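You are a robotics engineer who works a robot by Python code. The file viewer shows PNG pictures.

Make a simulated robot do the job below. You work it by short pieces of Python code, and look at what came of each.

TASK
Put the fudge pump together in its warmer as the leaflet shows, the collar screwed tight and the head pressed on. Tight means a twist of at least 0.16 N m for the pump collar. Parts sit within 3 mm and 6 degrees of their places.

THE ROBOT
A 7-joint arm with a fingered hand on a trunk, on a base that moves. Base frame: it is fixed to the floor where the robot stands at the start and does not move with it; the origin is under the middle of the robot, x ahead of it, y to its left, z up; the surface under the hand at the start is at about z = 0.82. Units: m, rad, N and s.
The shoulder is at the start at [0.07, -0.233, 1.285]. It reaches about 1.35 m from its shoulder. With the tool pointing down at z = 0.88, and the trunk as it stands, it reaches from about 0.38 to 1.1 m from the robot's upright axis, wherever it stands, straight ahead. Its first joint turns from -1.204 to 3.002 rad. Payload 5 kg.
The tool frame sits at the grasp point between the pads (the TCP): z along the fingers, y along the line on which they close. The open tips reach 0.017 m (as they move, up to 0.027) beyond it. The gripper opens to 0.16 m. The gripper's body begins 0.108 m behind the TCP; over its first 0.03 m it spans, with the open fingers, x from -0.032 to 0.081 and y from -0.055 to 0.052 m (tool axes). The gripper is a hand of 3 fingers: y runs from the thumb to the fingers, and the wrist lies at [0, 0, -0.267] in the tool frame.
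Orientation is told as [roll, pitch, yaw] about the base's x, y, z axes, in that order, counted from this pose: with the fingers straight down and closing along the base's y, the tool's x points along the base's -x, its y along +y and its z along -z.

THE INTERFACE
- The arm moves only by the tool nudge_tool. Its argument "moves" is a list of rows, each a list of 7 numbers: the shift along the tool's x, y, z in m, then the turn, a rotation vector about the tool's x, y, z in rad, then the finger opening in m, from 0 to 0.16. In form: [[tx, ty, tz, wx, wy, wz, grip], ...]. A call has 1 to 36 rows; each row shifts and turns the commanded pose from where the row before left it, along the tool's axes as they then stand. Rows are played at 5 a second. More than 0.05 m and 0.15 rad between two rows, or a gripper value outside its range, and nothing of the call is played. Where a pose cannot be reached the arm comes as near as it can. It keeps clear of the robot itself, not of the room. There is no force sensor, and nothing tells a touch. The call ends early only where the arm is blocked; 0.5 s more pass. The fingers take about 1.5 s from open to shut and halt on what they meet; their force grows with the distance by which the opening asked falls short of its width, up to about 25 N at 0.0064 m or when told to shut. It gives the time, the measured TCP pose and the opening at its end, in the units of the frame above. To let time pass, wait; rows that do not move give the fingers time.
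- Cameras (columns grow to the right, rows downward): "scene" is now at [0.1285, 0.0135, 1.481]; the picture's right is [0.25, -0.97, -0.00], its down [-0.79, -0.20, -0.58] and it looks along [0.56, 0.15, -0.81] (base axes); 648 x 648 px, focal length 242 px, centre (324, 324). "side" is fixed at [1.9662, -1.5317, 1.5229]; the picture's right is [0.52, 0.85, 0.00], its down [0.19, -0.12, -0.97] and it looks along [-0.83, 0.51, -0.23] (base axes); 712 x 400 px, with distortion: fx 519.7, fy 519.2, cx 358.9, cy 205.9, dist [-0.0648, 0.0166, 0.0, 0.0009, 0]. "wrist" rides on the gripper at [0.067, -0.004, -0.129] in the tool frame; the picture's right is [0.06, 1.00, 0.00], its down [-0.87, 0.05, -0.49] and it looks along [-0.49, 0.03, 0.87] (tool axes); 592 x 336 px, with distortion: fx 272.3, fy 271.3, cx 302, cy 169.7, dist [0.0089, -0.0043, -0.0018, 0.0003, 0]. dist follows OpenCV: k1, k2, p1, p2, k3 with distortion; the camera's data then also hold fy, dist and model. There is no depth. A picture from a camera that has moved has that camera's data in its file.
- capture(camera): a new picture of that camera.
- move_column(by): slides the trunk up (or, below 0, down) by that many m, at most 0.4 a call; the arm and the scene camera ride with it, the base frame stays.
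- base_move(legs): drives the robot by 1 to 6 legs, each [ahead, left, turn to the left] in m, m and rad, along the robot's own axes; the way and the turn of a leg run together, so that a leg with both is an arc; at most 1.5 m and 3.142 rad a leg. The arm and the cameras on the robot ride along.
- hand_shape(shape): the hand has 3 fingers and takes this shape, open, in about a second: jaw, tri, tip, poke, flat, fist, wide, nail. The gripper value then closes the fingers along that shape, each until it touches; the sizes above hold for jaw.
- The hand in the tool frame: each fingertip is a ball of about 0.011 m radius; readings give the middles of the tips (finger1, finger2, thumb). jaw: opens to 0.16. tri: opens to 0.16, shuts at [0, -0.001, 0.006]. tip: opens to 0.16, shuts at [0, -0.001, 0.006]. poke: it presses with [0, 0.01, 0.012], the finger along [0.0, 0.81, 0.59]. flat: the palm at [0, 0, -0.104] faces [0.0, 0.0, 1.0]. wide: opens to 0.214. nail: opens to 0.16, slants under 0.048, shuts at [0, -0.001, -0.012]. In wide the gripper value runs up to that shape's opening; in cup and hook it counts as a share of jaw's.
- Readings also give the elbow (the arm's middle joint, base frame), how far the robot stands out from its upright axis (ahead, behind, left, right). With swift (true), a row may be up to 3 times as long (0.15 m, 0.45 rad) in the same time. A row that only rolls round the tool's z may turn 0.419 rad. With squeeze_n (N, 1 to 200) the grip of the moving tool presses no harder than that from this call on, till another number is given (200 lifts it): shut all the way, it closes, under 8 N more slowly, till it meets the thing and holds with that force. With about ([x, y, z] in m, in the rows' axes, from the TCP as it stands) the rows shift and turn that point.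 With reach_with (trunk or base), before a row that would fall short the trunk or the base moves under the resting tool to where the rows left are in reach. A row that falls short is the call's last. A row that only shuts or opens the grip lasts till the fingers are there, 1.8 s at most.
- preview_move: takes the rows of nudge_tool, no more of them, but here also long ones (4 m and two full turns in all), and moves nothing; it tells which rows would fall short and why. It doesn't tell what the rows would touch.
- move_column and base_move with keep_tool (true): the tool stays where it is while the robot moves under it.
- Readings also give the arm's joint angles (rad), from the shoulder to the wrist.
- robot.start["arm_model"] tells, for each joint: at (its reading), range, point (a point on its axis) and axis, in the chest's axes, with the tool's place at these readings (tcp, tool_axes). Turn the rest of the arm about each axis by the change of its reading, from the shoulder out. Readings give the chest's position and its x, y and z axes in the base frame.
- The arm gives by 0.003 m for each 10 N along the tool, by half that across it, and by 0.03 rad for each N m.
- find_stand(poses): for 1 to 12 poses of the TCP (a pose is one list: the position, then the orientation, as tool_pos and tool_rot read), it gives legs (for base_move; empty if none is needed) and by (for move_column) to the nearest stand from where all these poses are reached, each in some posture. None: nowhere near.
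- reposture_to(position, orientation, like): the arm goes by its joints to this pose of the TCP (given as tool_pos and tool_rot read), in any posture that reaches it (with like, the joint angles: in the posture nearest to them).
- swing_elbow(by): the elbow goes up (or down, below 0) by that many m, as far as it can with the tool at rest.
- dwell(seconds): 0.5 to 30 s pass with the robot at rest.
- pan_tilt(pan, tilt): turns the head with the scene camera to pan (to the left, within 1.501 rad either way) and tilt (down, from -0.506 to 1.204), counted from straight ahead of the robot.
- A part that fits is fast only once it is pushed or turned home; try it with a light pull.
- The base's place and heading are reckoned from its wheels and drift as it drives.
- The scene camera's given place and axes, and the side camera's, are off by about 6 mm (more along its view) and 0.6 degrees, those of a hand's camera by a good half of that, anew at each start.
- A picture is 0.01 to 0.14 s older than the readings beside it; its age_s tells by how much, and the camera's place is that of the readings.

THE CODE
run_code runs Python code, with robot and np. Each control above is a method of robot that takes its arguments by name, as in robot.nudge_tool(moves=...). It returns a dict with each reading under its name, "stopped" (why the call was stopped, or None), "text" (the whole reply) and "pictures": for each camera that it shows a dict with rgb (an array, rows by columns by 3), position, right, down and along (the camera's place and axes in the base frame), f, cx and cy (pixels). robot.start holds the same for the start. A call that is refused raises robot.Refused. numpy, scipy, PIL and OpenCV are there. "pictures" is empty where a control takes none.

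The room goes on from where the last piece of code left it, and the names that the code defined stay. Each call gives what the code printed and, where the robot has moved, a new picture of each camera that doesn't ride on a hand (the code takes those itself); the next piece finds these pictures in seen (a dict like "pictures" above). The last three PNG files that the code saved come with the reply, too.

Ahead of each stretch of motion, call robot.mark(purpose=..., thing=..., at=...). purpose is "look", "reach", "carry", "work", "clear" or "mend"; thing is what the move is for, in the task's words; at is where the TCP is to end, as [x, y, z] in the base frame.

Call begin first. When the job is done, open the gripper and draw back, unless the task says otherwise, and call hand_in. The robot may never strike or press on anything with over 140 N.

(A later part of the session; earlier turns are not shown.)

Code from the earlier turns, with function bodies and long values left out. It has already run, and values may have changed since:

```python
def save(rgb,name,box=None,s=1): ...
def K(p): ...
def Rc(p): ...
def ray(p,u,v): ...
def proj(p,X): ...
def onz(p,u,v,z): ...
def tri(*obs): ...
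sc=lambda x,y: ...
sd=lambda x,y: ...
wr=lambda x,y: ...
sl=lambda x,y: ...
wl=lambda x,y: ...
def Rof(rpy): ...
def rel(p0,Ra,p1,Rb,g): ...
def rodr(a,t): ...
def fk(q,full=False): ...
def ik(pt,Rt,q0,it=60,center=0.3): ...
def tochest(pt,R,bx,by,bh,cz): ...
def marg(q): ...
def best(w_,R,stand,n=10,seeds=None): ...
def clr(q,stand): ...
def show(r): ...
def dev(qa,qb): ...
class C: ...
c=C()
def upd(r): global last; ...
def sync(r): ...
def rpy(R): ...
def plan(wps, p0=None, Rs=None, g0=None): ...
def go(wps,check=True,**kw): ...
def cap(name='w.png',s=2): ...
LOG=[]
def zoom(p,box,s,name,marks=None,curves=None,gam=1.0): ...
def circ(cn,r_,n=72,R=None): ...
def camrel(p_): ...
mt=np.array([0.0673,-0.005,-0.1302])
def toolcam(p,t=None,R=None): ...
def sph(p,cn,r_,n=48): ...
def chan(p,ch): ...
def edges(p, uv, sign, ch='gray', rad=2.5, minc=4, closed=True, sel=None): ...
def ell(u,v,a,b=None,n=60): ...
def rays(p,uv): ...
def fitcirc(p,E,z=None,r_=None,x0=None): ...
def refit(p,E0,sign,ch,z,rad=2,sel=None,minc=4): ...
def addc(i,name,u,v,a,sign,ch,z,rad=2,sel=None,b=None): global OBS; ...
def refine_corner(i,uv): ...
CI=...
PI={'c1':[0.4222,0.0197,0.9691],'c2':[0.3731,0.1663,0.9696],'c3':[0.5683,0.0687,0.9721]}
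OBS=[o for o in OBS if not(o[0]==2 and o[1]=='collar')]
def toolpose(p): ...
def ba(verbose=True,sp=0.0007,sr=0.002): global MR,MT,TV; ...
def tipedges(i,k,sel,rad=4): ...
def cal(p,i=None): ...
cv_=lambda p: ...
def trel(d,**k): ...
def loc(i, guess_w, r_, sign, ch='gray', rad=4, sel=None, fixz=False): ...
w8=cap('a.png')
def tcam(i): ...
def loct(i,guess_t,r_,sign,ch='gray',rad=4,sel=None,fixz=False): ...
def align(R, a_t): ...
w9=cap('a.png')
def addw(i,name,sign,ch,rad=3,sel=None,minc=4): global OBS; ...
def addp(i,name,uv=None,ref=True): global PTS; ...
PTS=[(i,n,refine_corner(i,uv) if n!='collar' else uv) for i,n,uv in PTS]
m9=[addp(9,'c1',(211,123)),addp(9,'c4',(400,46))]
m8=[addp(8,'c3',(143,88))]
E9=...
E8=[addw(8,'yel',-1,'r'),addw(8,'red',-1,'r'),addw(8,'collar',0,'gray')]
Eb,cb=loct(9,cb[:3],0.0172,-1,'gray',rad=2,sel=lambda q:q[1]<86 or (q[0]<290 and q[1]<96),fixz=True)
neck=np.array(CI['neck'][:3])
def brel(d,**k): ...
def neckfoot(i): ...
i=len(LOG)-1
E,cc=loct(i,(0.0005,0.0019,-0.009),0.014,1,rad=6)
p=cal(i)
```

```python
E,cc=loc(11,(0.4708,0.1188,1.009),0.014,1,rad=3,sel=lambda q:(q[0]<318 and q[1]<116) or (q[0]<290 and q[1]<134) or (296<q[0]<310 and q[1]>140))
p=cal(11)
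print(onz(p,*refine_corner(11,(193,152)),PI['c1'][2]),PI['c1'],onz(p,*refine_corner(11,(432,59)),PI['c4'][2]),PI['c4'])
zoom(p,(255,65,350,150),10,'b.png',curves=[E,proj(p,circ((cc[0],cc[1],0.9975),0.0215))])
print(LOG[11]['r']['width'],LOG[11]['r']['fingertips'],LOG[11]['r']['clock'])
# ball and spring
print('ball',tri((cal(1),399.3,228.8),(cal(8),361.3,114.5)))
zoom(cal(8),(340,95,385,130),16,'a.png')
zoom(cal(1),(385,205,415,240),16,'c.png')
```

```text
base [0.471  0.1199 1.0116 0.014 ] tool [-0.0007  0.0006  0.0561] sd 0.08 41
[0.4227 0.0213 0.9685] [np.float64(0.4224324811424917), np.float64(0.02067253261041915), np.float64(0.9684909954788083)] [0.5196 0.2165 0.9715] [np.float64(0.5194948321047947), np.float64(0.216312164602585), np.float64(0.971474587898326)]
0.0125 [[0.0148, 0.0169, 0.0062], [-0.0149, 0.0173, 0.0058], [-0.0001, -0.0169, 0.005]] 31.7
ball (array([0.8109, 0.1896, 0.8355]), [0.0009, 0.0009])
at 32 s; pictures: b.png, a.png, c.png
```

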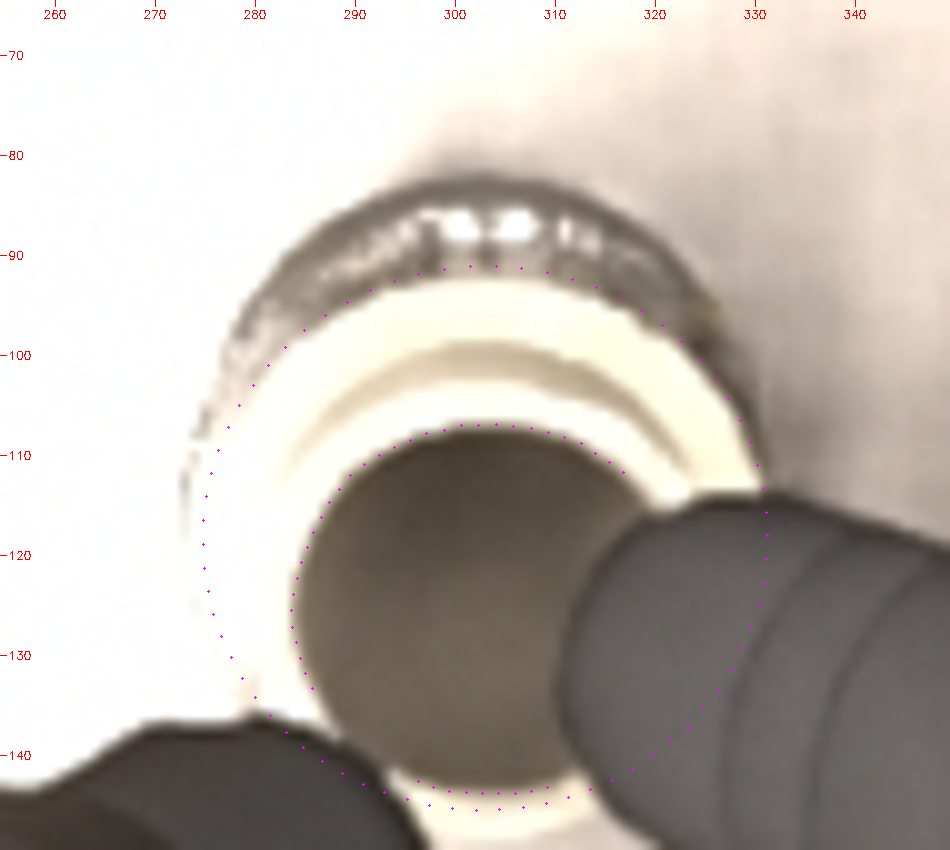

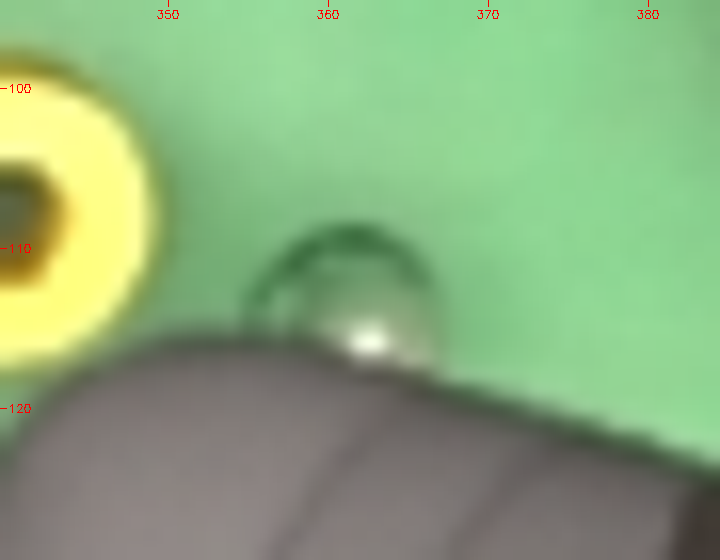

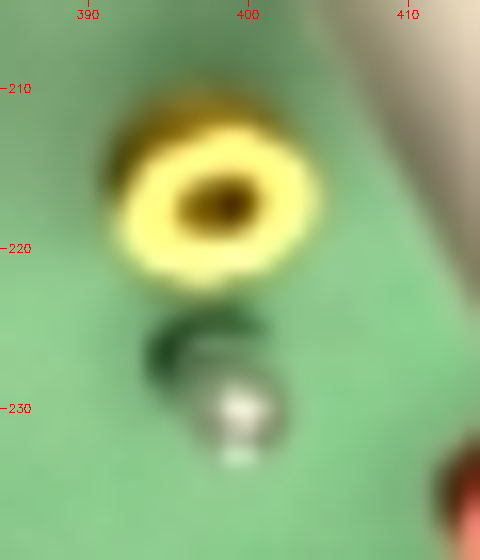

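```python
robot.mark(purpose='reach',thing='valve ball',at=[0.811,0.19,0.84])
r=robot.hand_shape(shape='nail');show(r);upd(r);c.g=0.16
w12=cap('b.png')
r=go([dict(p=(0.60,0.18,1.08),R=Rof([0,0,-0.3]),g=0.05),dict(p=(0.76,0.205,1.0),R=Rof([0,0,0.4]),g=0.03),dict(p=(0.809,0.191,0.915),R=Rof([0,0,0.6]),g=0.03,v=0.03)])
w13=cap('a.png');print(last['fingertips'])
```

```text
{'stopped': None, 'clock': 32.9, 'tool_pos': [0.4698, 0.12, 1.0691], 'tool_rot': [0.011, 0.007, -0.901], 'width': 0.1594, 'fingertips': [[0.0151, 0.0877, 0.0075], [-0.0155, 0.0883, 0.0072], [-0.0001, -0.0861, 0.0068]], 'joint angles': [0.517, 2.22, -0.712, 2.238, -1.133, 0.374, 1.653], 'chest position': [-0.1095, 0.6189, 1.286], 'robot x, y, heading': [-0.11, 0.624, 0.385]}
cap 12
t 36.4 cmd [0.809 0.191 0.915] [0.  0.  0.6] meas [0.8114, 0.188, 0.9134] [0.001, 0.005, 0.597] w 0.031 q [-0.73, 2.204, 0.075, 1.541, -0.824, 0.475, 0.216] chest [-0.1055, 0.6214, 1.2858]
cap 13
[[0.0152, 0.0253, -0.0117], [-0.0153, 0.0259, -0.012], [-0.0002, -0.0271, -0.0136]]
at 36 s; pictures: scene, side, b.png, a.png
```

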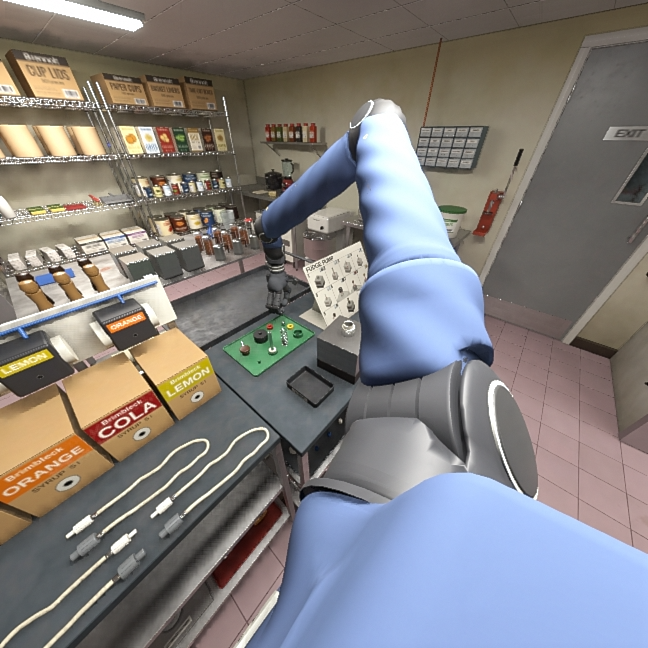

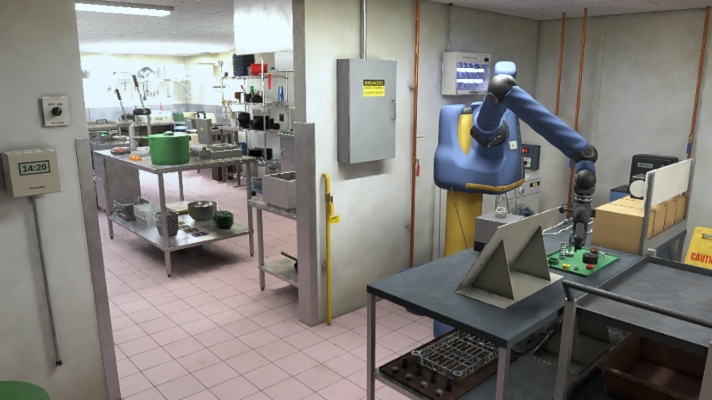

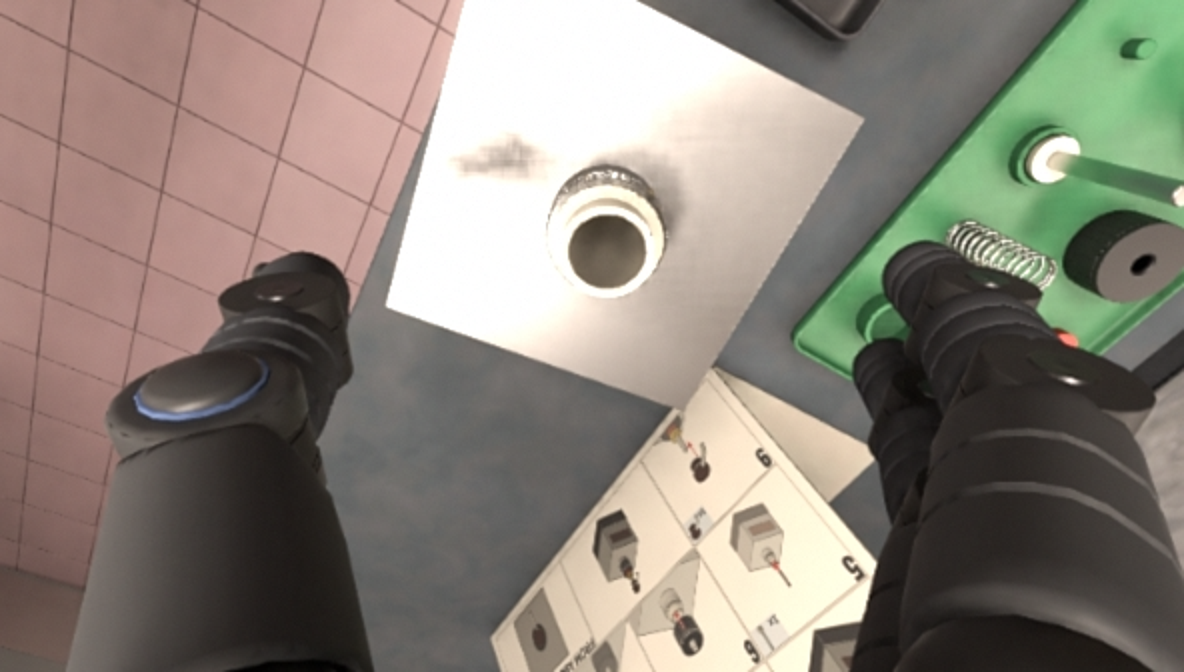

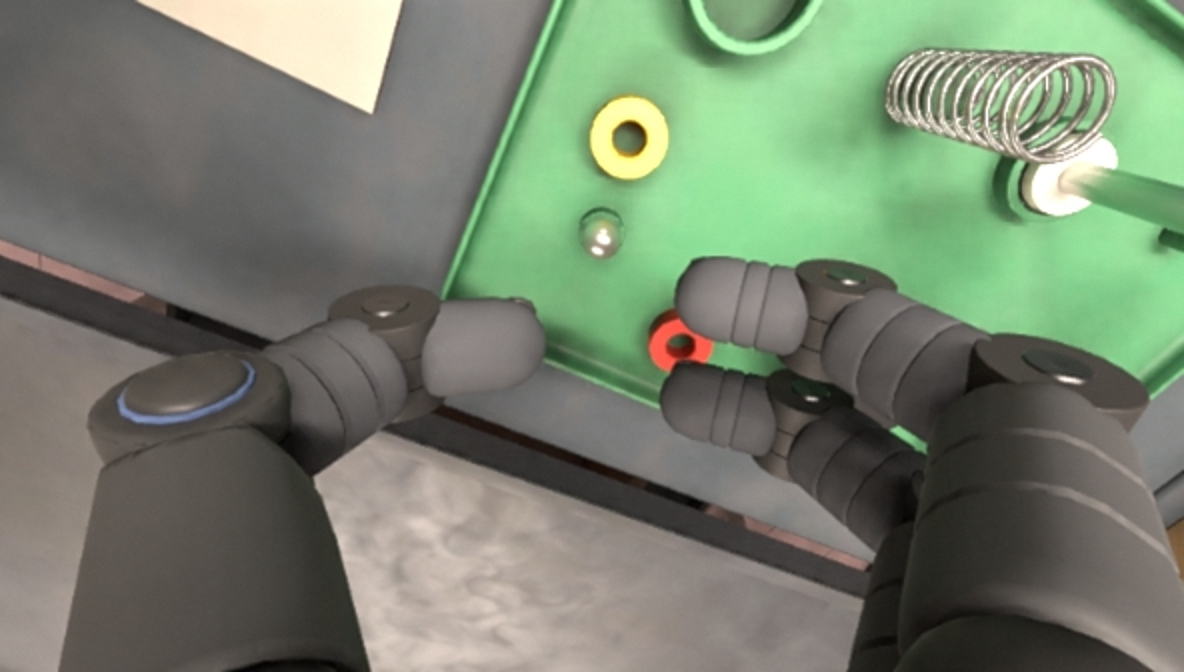

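```python
i=13
addw(13,'yel',-1,'r');
CI['hold']=[0.7144,0.1745,0.838,0.0205]
addp(12,'c1');addp(12,'c4')
CI['cyl2']=[0.471,0.1195,1.011,0.014];addw(12,'cyl2',1,'gray')
zoom(cal(13),(280,40,345,140),11,'a.png')
zoom(cal(13),(200,120,420,240),6,'b.png',gam=0.7,curves=[sph(tcam(13),f,0.011) for f in LOG[13]['r']['fingertips']])
zoom(cal(3),(355,110,385,145),20,'c.png')
```

```text
13 yel [0.7781 0.1745 0.8363 0.0144] 0.08 72
12 cyl2 [0.471  0.1198 1.011  0.014 ] 0.08 72
at 36 s; pictures: a.png, b.png, c.png
```

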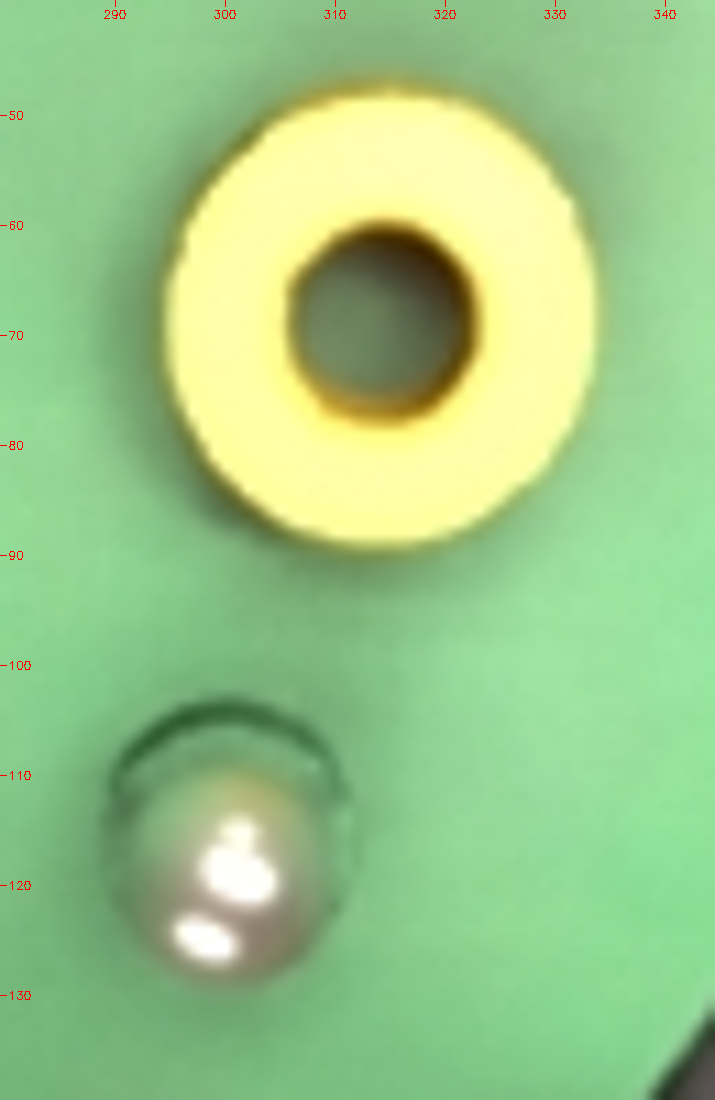

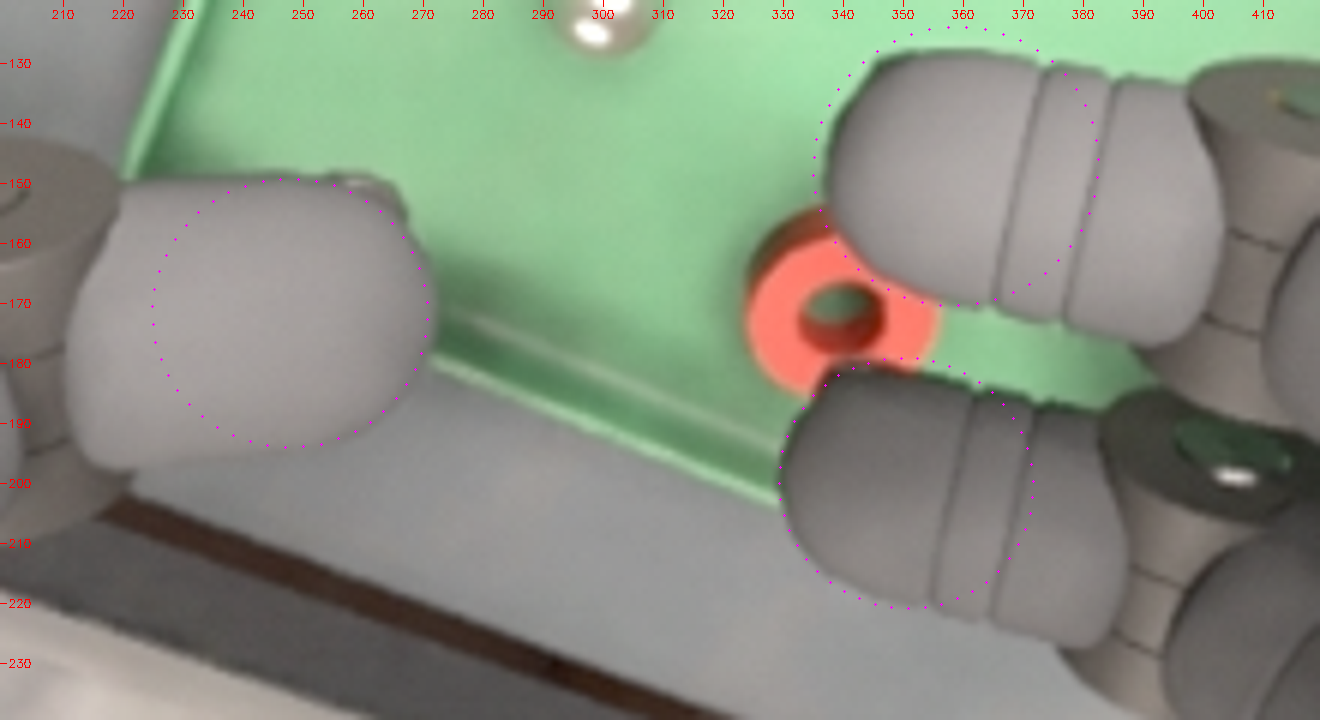

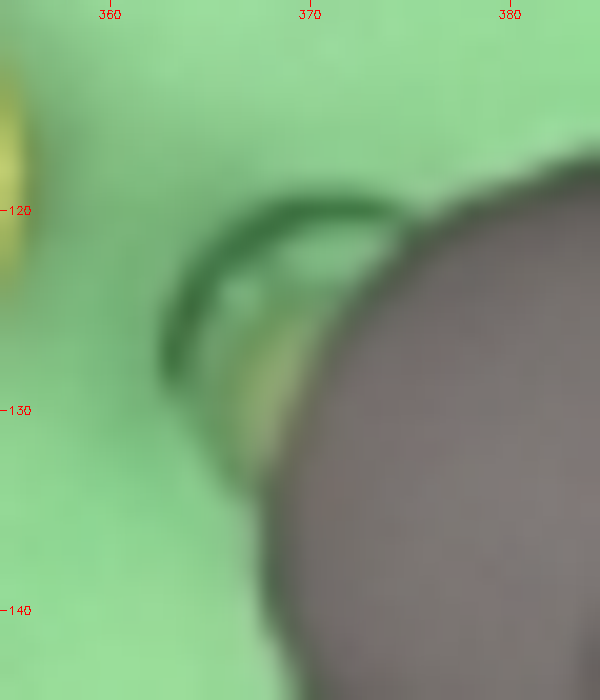

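```python
ba(verbose=False);print({k:np.round(v,4) for k,v in CI.items()},MT-mt)
ball,res_=tri((cal(13),300.5,119.3),(cal(1),399.4,229.8),(cal(8),362,114.8),(cal(3),372.2,130.2));print(ball,res_)
for zf in [0.822,0.825,0.828]:
    print(zf,[onz(cal(13),300,103,zf),onz(cal(13),289,115,zf),onz(cal(13),312,115,zf)])
cv=lambda p:[sph(p,ball,0.008,24),proj(p,circ((ball[0],ball[1],0.825),0.0092,24))]
zoom(cal(13),(280,95,325,140),14,'a.png',curves=cv(cal(13)))
p=cal(2);rd=CI['red'];cl=CI['collar']
zoom(p,(270,240,370,300),12,'b.png',curves=[proj(p,circ((rd[0],rd[1],z),rd[3],24)) for z in (rd[2],0.825)]+[proj(p,circ((cl[0],cl[1],z),cl[3],40)) for z in (cl[2],0.825)])
p=cal(4)
zoom(p,(420,0,560,150),7,'c.png',curves=[proj(p,circ((rd[0],rd[1],z),rd[3],24)) for z in (rd[2],0.825)]+[proj(p,circ((cl[0],cl[1],z),cl[3],40)) for z in (cl[2],0.825)])
p=cal(13);print(p['tR'].T@(ball-p['tp']),p['tp'])
```

```text
{'neck': array([0.4708, 0.119 , 0.9941, 0.0182]), 'cyl': array([0.7146, 0.1748, 0.9578, 0.014 ]), 'yel': array([0.7778, 0.1744, 0.8355, 0.0142]), 'red': array([0.8319, 0.2474, 0.8355, 0.0143]), 'collar': array([0.7871, 0.3125, 0.8559, 0.0288]), 'hold': array([0.7144, 0.1745, 0.838 , 0.0205]), 'cyl2': array([0.4411, 0.1494, 1.1269, 0.0053])} [ 0.0006 -0.0001  0.0003]
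[0.8128 0.1896 0.8371] [0.0007, 0.0005, 0.0023, 0.0012]
0.822 [array([0.8067, 0.1835, 0.822 ]), array([0.8203, 0.1824, 0.822 ]), array([0.8085, 0.1977, 0.822 ])]
0.825 [array([0.806, 0.183, 0.825]), array([0.8195, 0.1819, 0.825 ]), array([0.8079, 0.197 , 0.825 ])]
0.828 [array([0.8053, 0.1825, 0.828 ]), array([0.8186, 0.1815, 0.828 ]), array([0.8072, 0.1963, 0.828 ])]
[-0.0024 -0.0006  0.0767] [0.8109 0.1889 0.9138]
at 36 s; pictures: a.png, b.png, c.png
```

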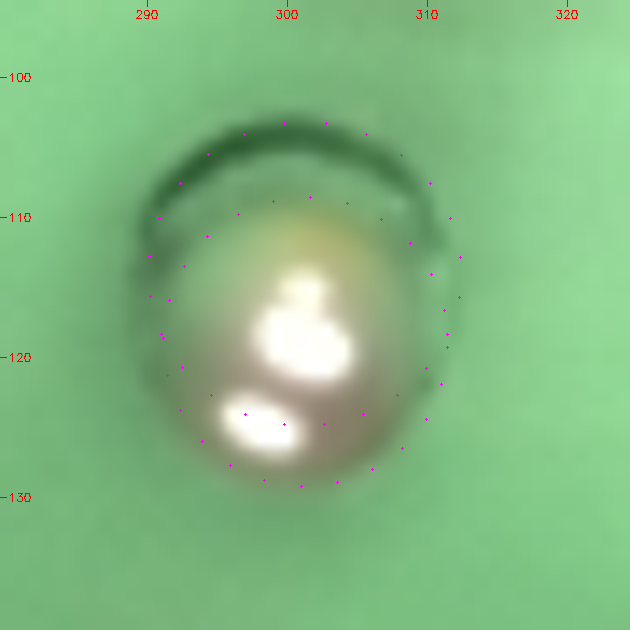

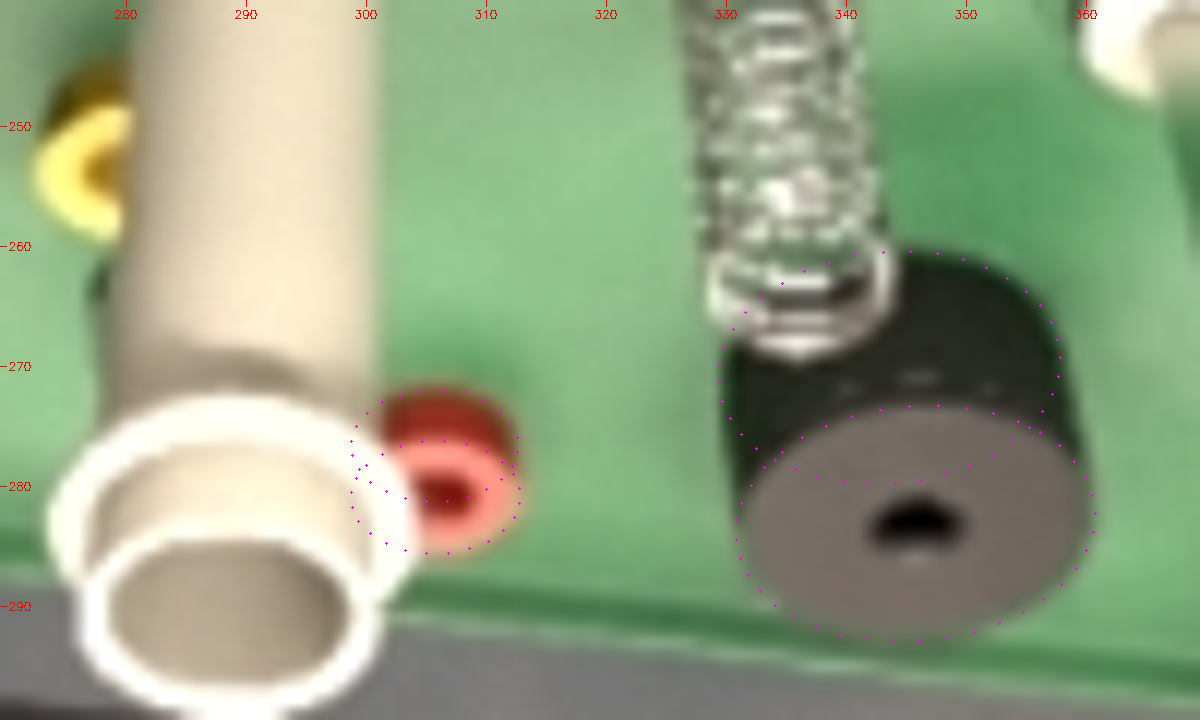

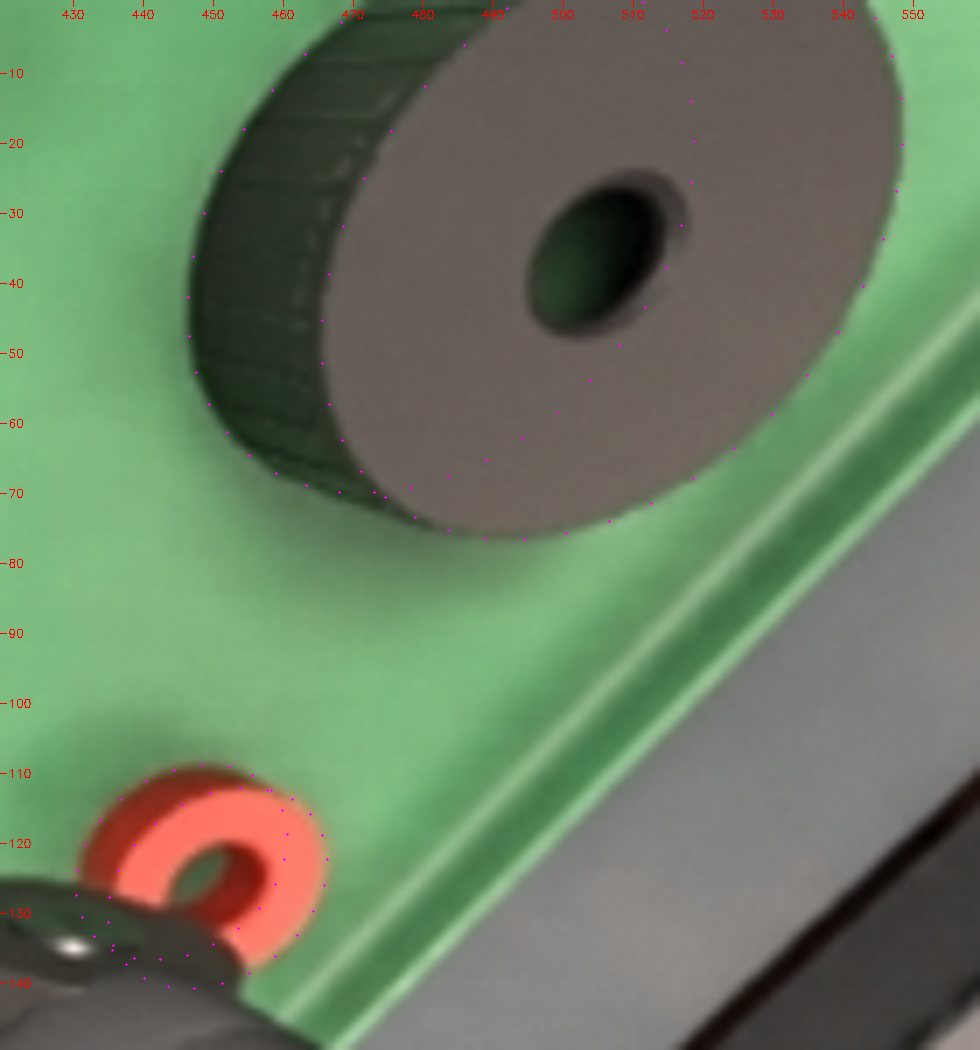

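```python
CI['cyl2']=[0.471,0.1198,1.011,0.014]
def onx(p,u,v,x):
    o,r_=ray(p,u,v);return o+r_*(x-o[0])/r_[0]
tc=tcam(13)
for x in (0.011,0.013,0.015): print('thumb knuckle',onx(tc,192,153.5,x),'mid',onx(tc,94,193,x+0.003),'f1',onx(tc,423,139,x+0.013),'f1 mid',onx(tc,529,184,x+0.016))
tc=tcam(4)
for x in (0.013,): print('jaw .06 thumb knuckle',onx(tc,195,153,x),'mid',onx(tc,97,192,x+0.003),'f1',onx(tc,429,134,x+0.013))
p=cal(13)
for uv in [(222,148),(277,0),(275,180),(330,203)]: print(onz(p,*uv,0.830))
zoom(cal(2),(250,195,300,295),9,'a.png',curves=[proj(cal(2),np.linspace(onz(p,222,148,z),onz(p,277,0,z),12)) for z in (0.83,)])
```

```text
thumb knuckle [ 0.011 -0.051 -0.019] mid [ 0.014  -0.0688 -0.0566] f1 [ 0.024   0.0514 -0.0187] f1 mid [ 0.027   0.0676 -0.0591]
thumb knuckle [ 0.013  -0.0493 -0.0229] mid [ 0.016  -0.0665 -0.0593] f1 [ 0.026   0.0488 -0.0237] f1 mid [ 0.029   0.064  -0.0625]
thumb knuckle [ 0.015  -0.0477 -0.0268] mid [ 0.018  -0.0641 -0.062 ] f1 [ 0.028   0.0462 -0.0288] f1 mid [ 0.031   0.0604 -0.066 ]
jaw .06 thumb knuckle [ 0.013  -0.0483 -0.0222] mid [ 0.016  -0.0659 -0.0587] f1 [ 0.026   0.054  -0.0174]
[0.8768 0.153  0.83  ]
[0.7596 0.1281 0.83  ]
[0.8755 0.2075 0.83  ]
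[0.8645 0.2646 0.83  ]
at 36 s; pictures: a.png
```

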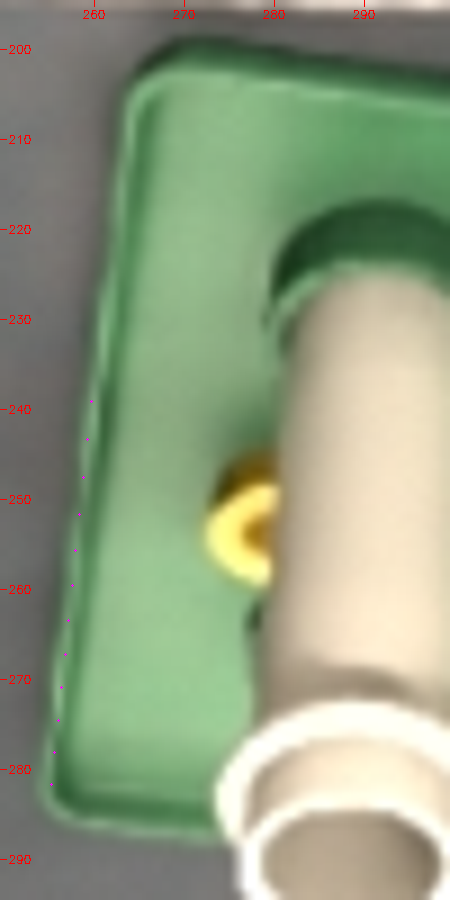

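```python
def aim(i,X,t_des,R=None,dz=0):
    # commanded pose that puts base point X (as seen in view i) at t_des in the tool frame
    p=cal(i);R=c.R if R is None else R
    dR=p['tR']@LOG[i]['cR'].T      # actual vs commanded orientation
    want=np.array(X)-dR@R@np.array(t_des)+[0,0,dz]
    return LOG[i]['cp']+(want-p['tp'])
ball=onz(cal(13),300.5,119.3,0.836);print(ball)
Rb=Rof([0,-0.003,0.45])
r=go([dict(p=aim(13,ball,(0,0.0035,-0.012),Rb,dz=0.016),R=Rb,v=0.02)])
w14=cap('a.png');i=len(LOG)-1
p=cal(i);addw(i,'yel',-1,'r')
zoom(p,(255,100,345,190),10,'b.png',curves=[sph(p,ball,0.008,24),proj(p,circ((ball[0],ball[1],0.825),0.0092,24))])
print(p['tR'].T@(ball-p['tp']),p['tp'],last['fingertips'])
```

```text
[0.8137 0.1895 0.836 ]
t 37.8 cmd [0.8133 0.1884 0.8412] [ 0.    -0.003  0.45 ] meas [0.817, 0.188, 0.8385] [-0.002, 0.001, 0.448] w 0.031 q [-0.881, 2.171, 0.152, 1.501, -0.766, 0.41, 0.37] chest [-0.1056, 0.6204, 1.2865]
cap 14
14 yel [0.7781 0.1751 0.8355 0.0142] 0.08 72
[0.0017 0.0019 0.0023] [0.8161 0.1885 0.8383] [[0.0152, 0.0253, -0.0117], [-0.0153, 0.0259, -0.012], [-0.0002, -0.0271, -0.0136]]
at 38 s; pictures: scene, side, a.png, b.png
```

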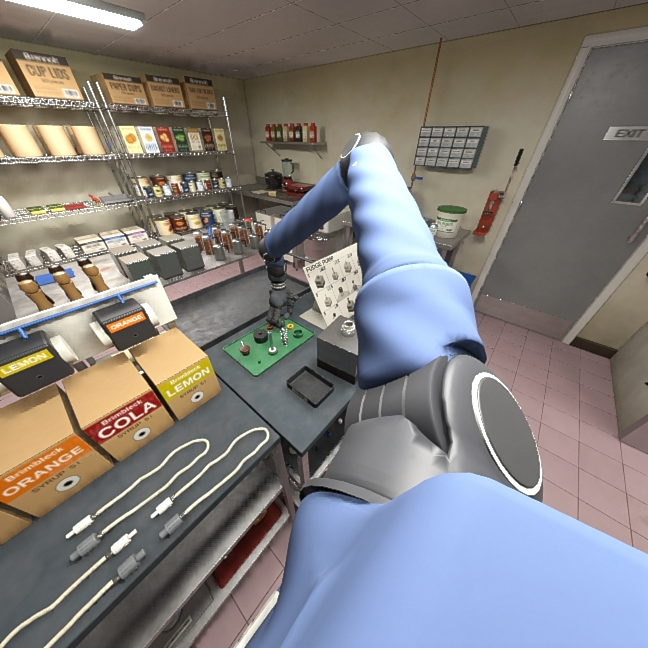

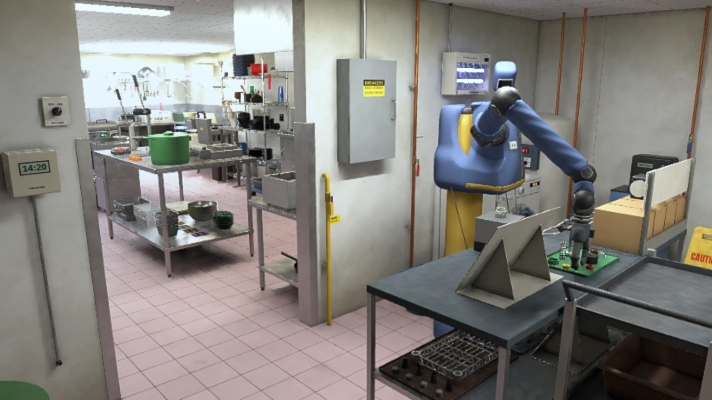

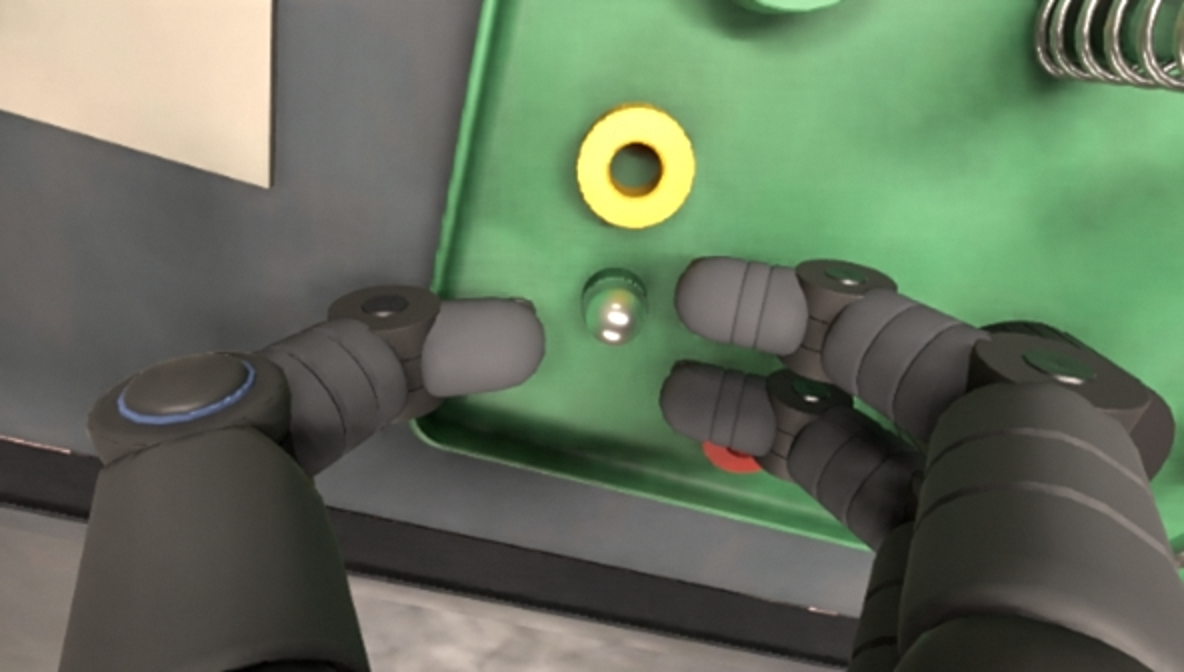

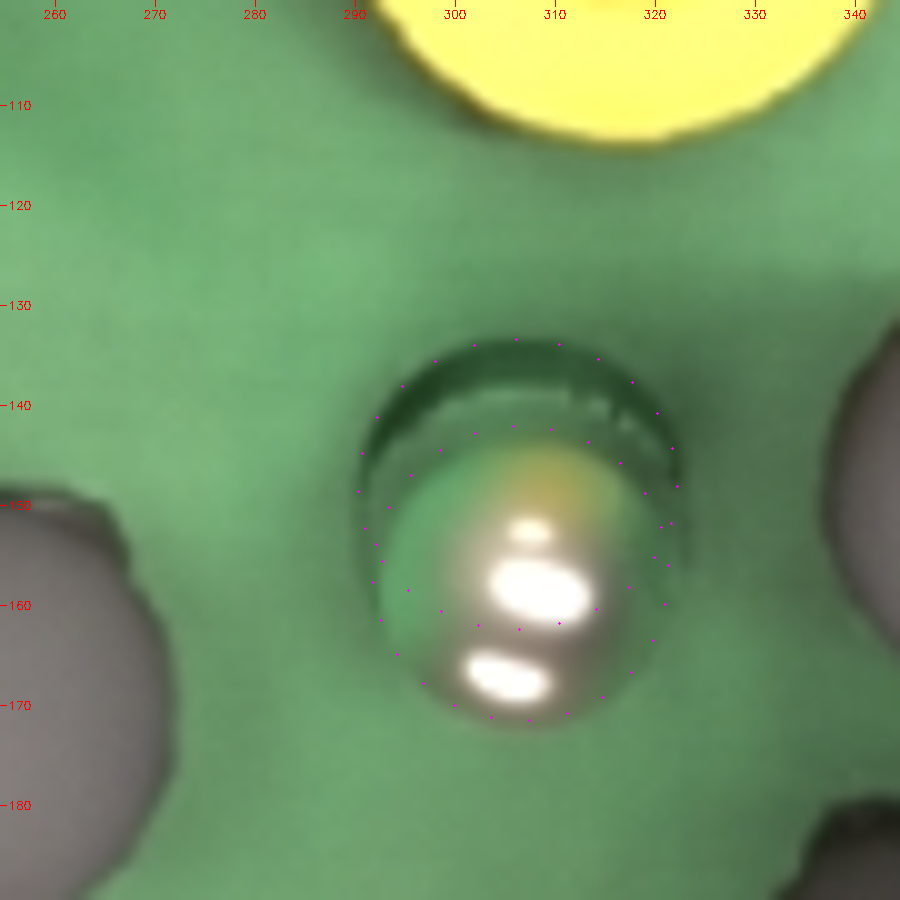

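```python
ball=onz(cal(14),307.2,158,0.837);print(ball)
r=go([dict(p=aim(14,ball,(0,0.0035,-0.0118)),n=3)])
w15=cap(None);i=len(LOG)-1
p=cal(i);addw(i,'yel',-1,'r')
zoom(p,(235,100,385,225),7,'b.png',curves=[sph(p,ball,0.008,24),proj(p,circ((ball[0],ball[1],0.825),0.0092,24)),sph(tcam(i),(0,0.0035,-0.0122),0.008,48)])
print(p['tR'].T@(ball-p['tp']),p['tp'],last['fingertips'])
```

```text
[0.8137 0.1898 0.837 ]
t 38.6 cmd [0.8124 0.1866 0.8281] [ 0.    -0.003  0.45 ] meas [0.8148, 0.1862, 0.8271] [-0.005, 0.0, 0.449] w 0.0309 q [-0.901, 2.168, 0.155, 1.499, -0.756, 0.398, 0.374] chest [-0.1057, 0.6205, 1.2866]
cap 15
15 yel [0.7776 0.1743 0.8355 0.0142] 0.1 72
[-0.0013  0.0033 -0.01  ] [0.814  0.1862 0.827 ] [[0.0152, 0.0253, -0.0117], [-0.0153, 0.0259, -0.012], [-0.0002, -0.0271, -0.0136]]
at 39 s; pictures: scene, side, b.png
```

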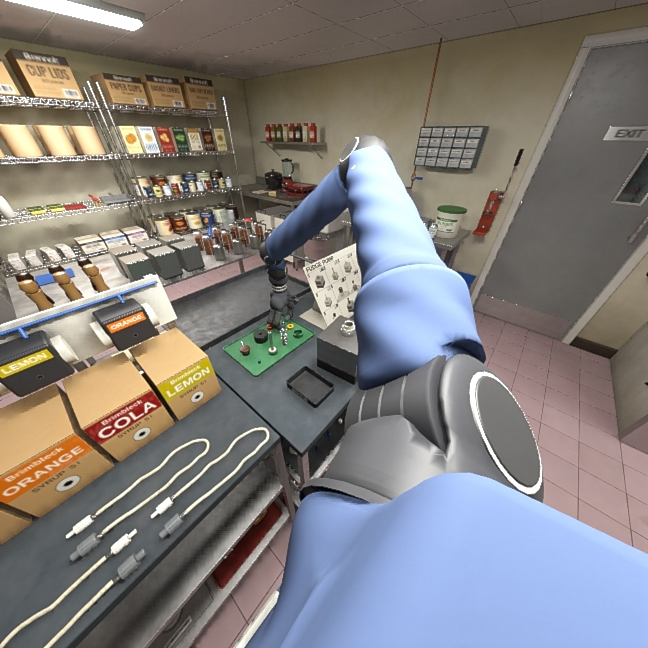

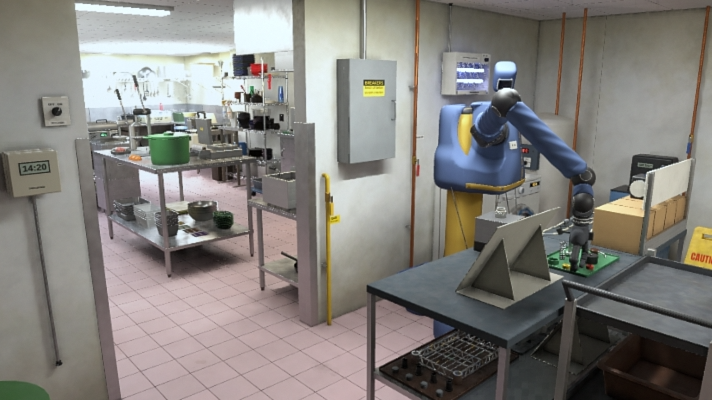

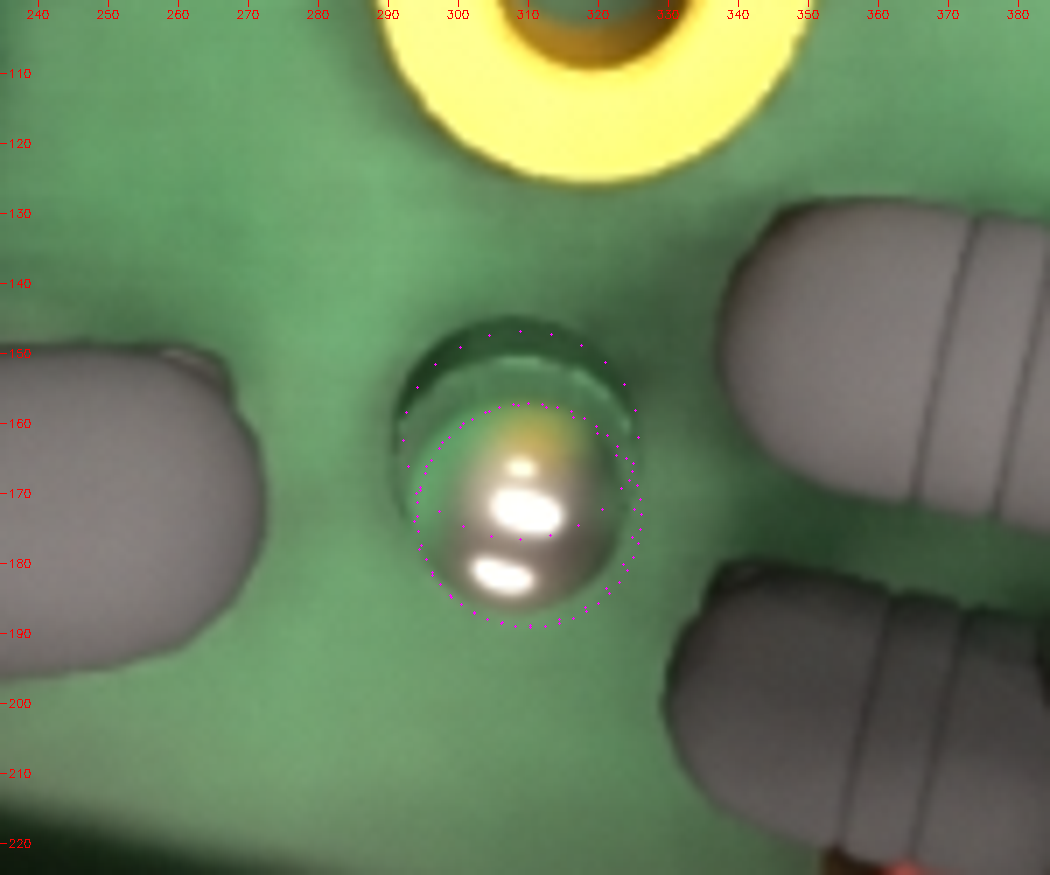

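```python
r=go([trel((0,-0.0005,0.002),n=1),dict(n=1),dict(g=0.0,n=1)],squeeze_n=5)
w16=cap(None);i=len(LOG)-1
p=cal(i)
zoom(p,(235,100,385,225),7,'b.png',curves=[sph(tcam(i),(0,0.0035,-0.0122),0.008,48)])
print(p['tR'].T@(ball-p['tp']),p['tp'],last['fingertips'])
```

```text
t 40.5 cmd [0.8127 0.1861 0.8261] [ 0.    -0.003  0.45 ] meas [0.8159, 0.1851, 0.8266] [-0.003, 0.0, 0.449] w 0.0039 q [-0.906, 2.168, 0.155, 1.496, -0.752, 0.4, 0.374] chest [-0.1059, 0.6207, 1.2865]
cap 16
[-0.0005  0.0044 -0.011 ] [0.8152 0.1856 0.826 ] [[0.0148, 0.0116, -0.0121], [-0.0148, 0.013, -0.012], [0.0001, -0.0155, -0.0141]]
at 41 s; pictures: scene, side, b.png
```

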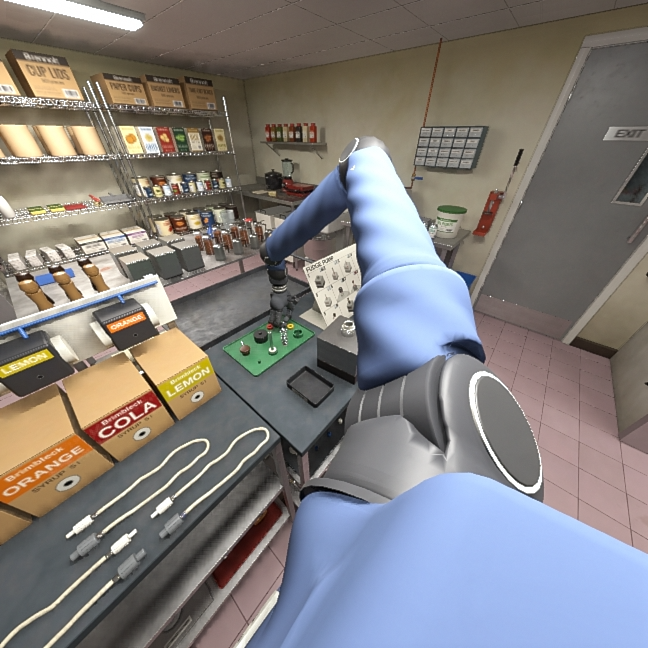

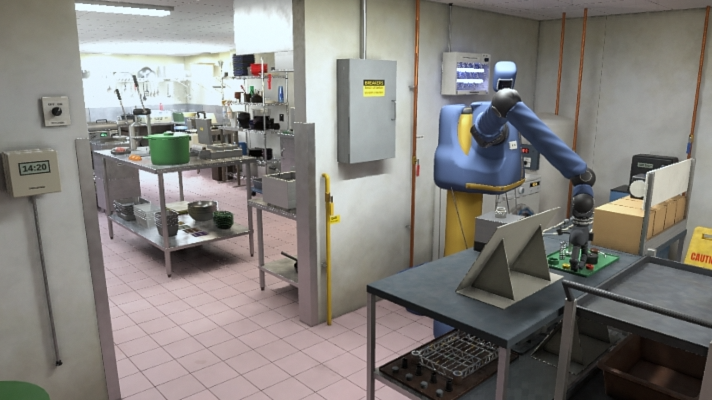

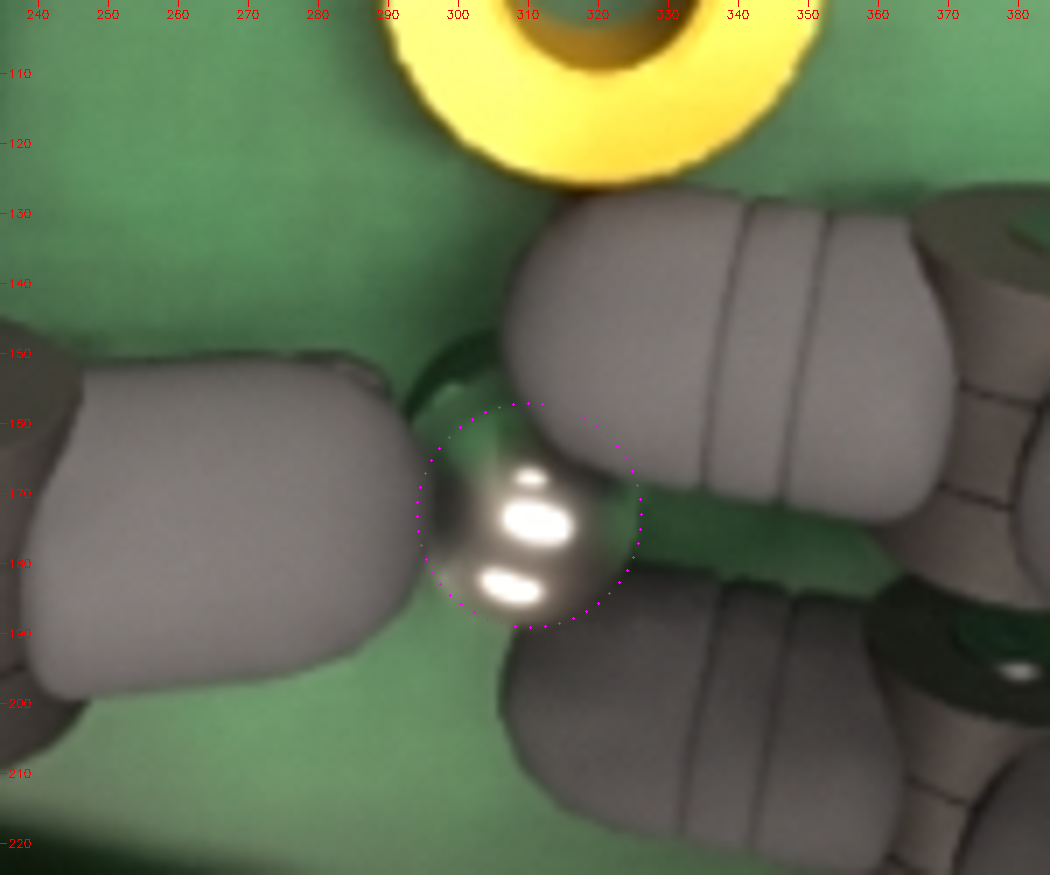

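```python
robot.mark(purpose='carry',thing='valve ball',at=[0.471,0.12,1.016])
r=go([brel((0,0,0.016),v=0.005),brel((0,0,0.05),v=0.012)])
w17=cap('a.png');i=len(LOG)-1
p=cal(i)
zoom(p,(235,100,385,225),7,'b.png',curves=[sph(tcam(i),(0,0.0035,-0.0122),0.008,48)])
print(last['fingertips'])
```

```text
t 42.5 cmd [0.8127 0.1861 0.8761] [ 0.    -0.003  0.45 ] meas [0.8152, 0.1848, 0.8743] [-0.003, -0.001, 0.448] w 0.0001 q [-0.806, 2.173, 0.124, 1.517, -0.81, 0.431, 0.354] chest [-0.1058, 0.6204, 1.2864]
cap 17
[[0.0153, 0.0059, -0.0132], [-0.0148, 0.0071, -0.0124], [0.0, -0.0097, -0.015]]
at 42 s; pictures: scene, side, a.png, b.png
```

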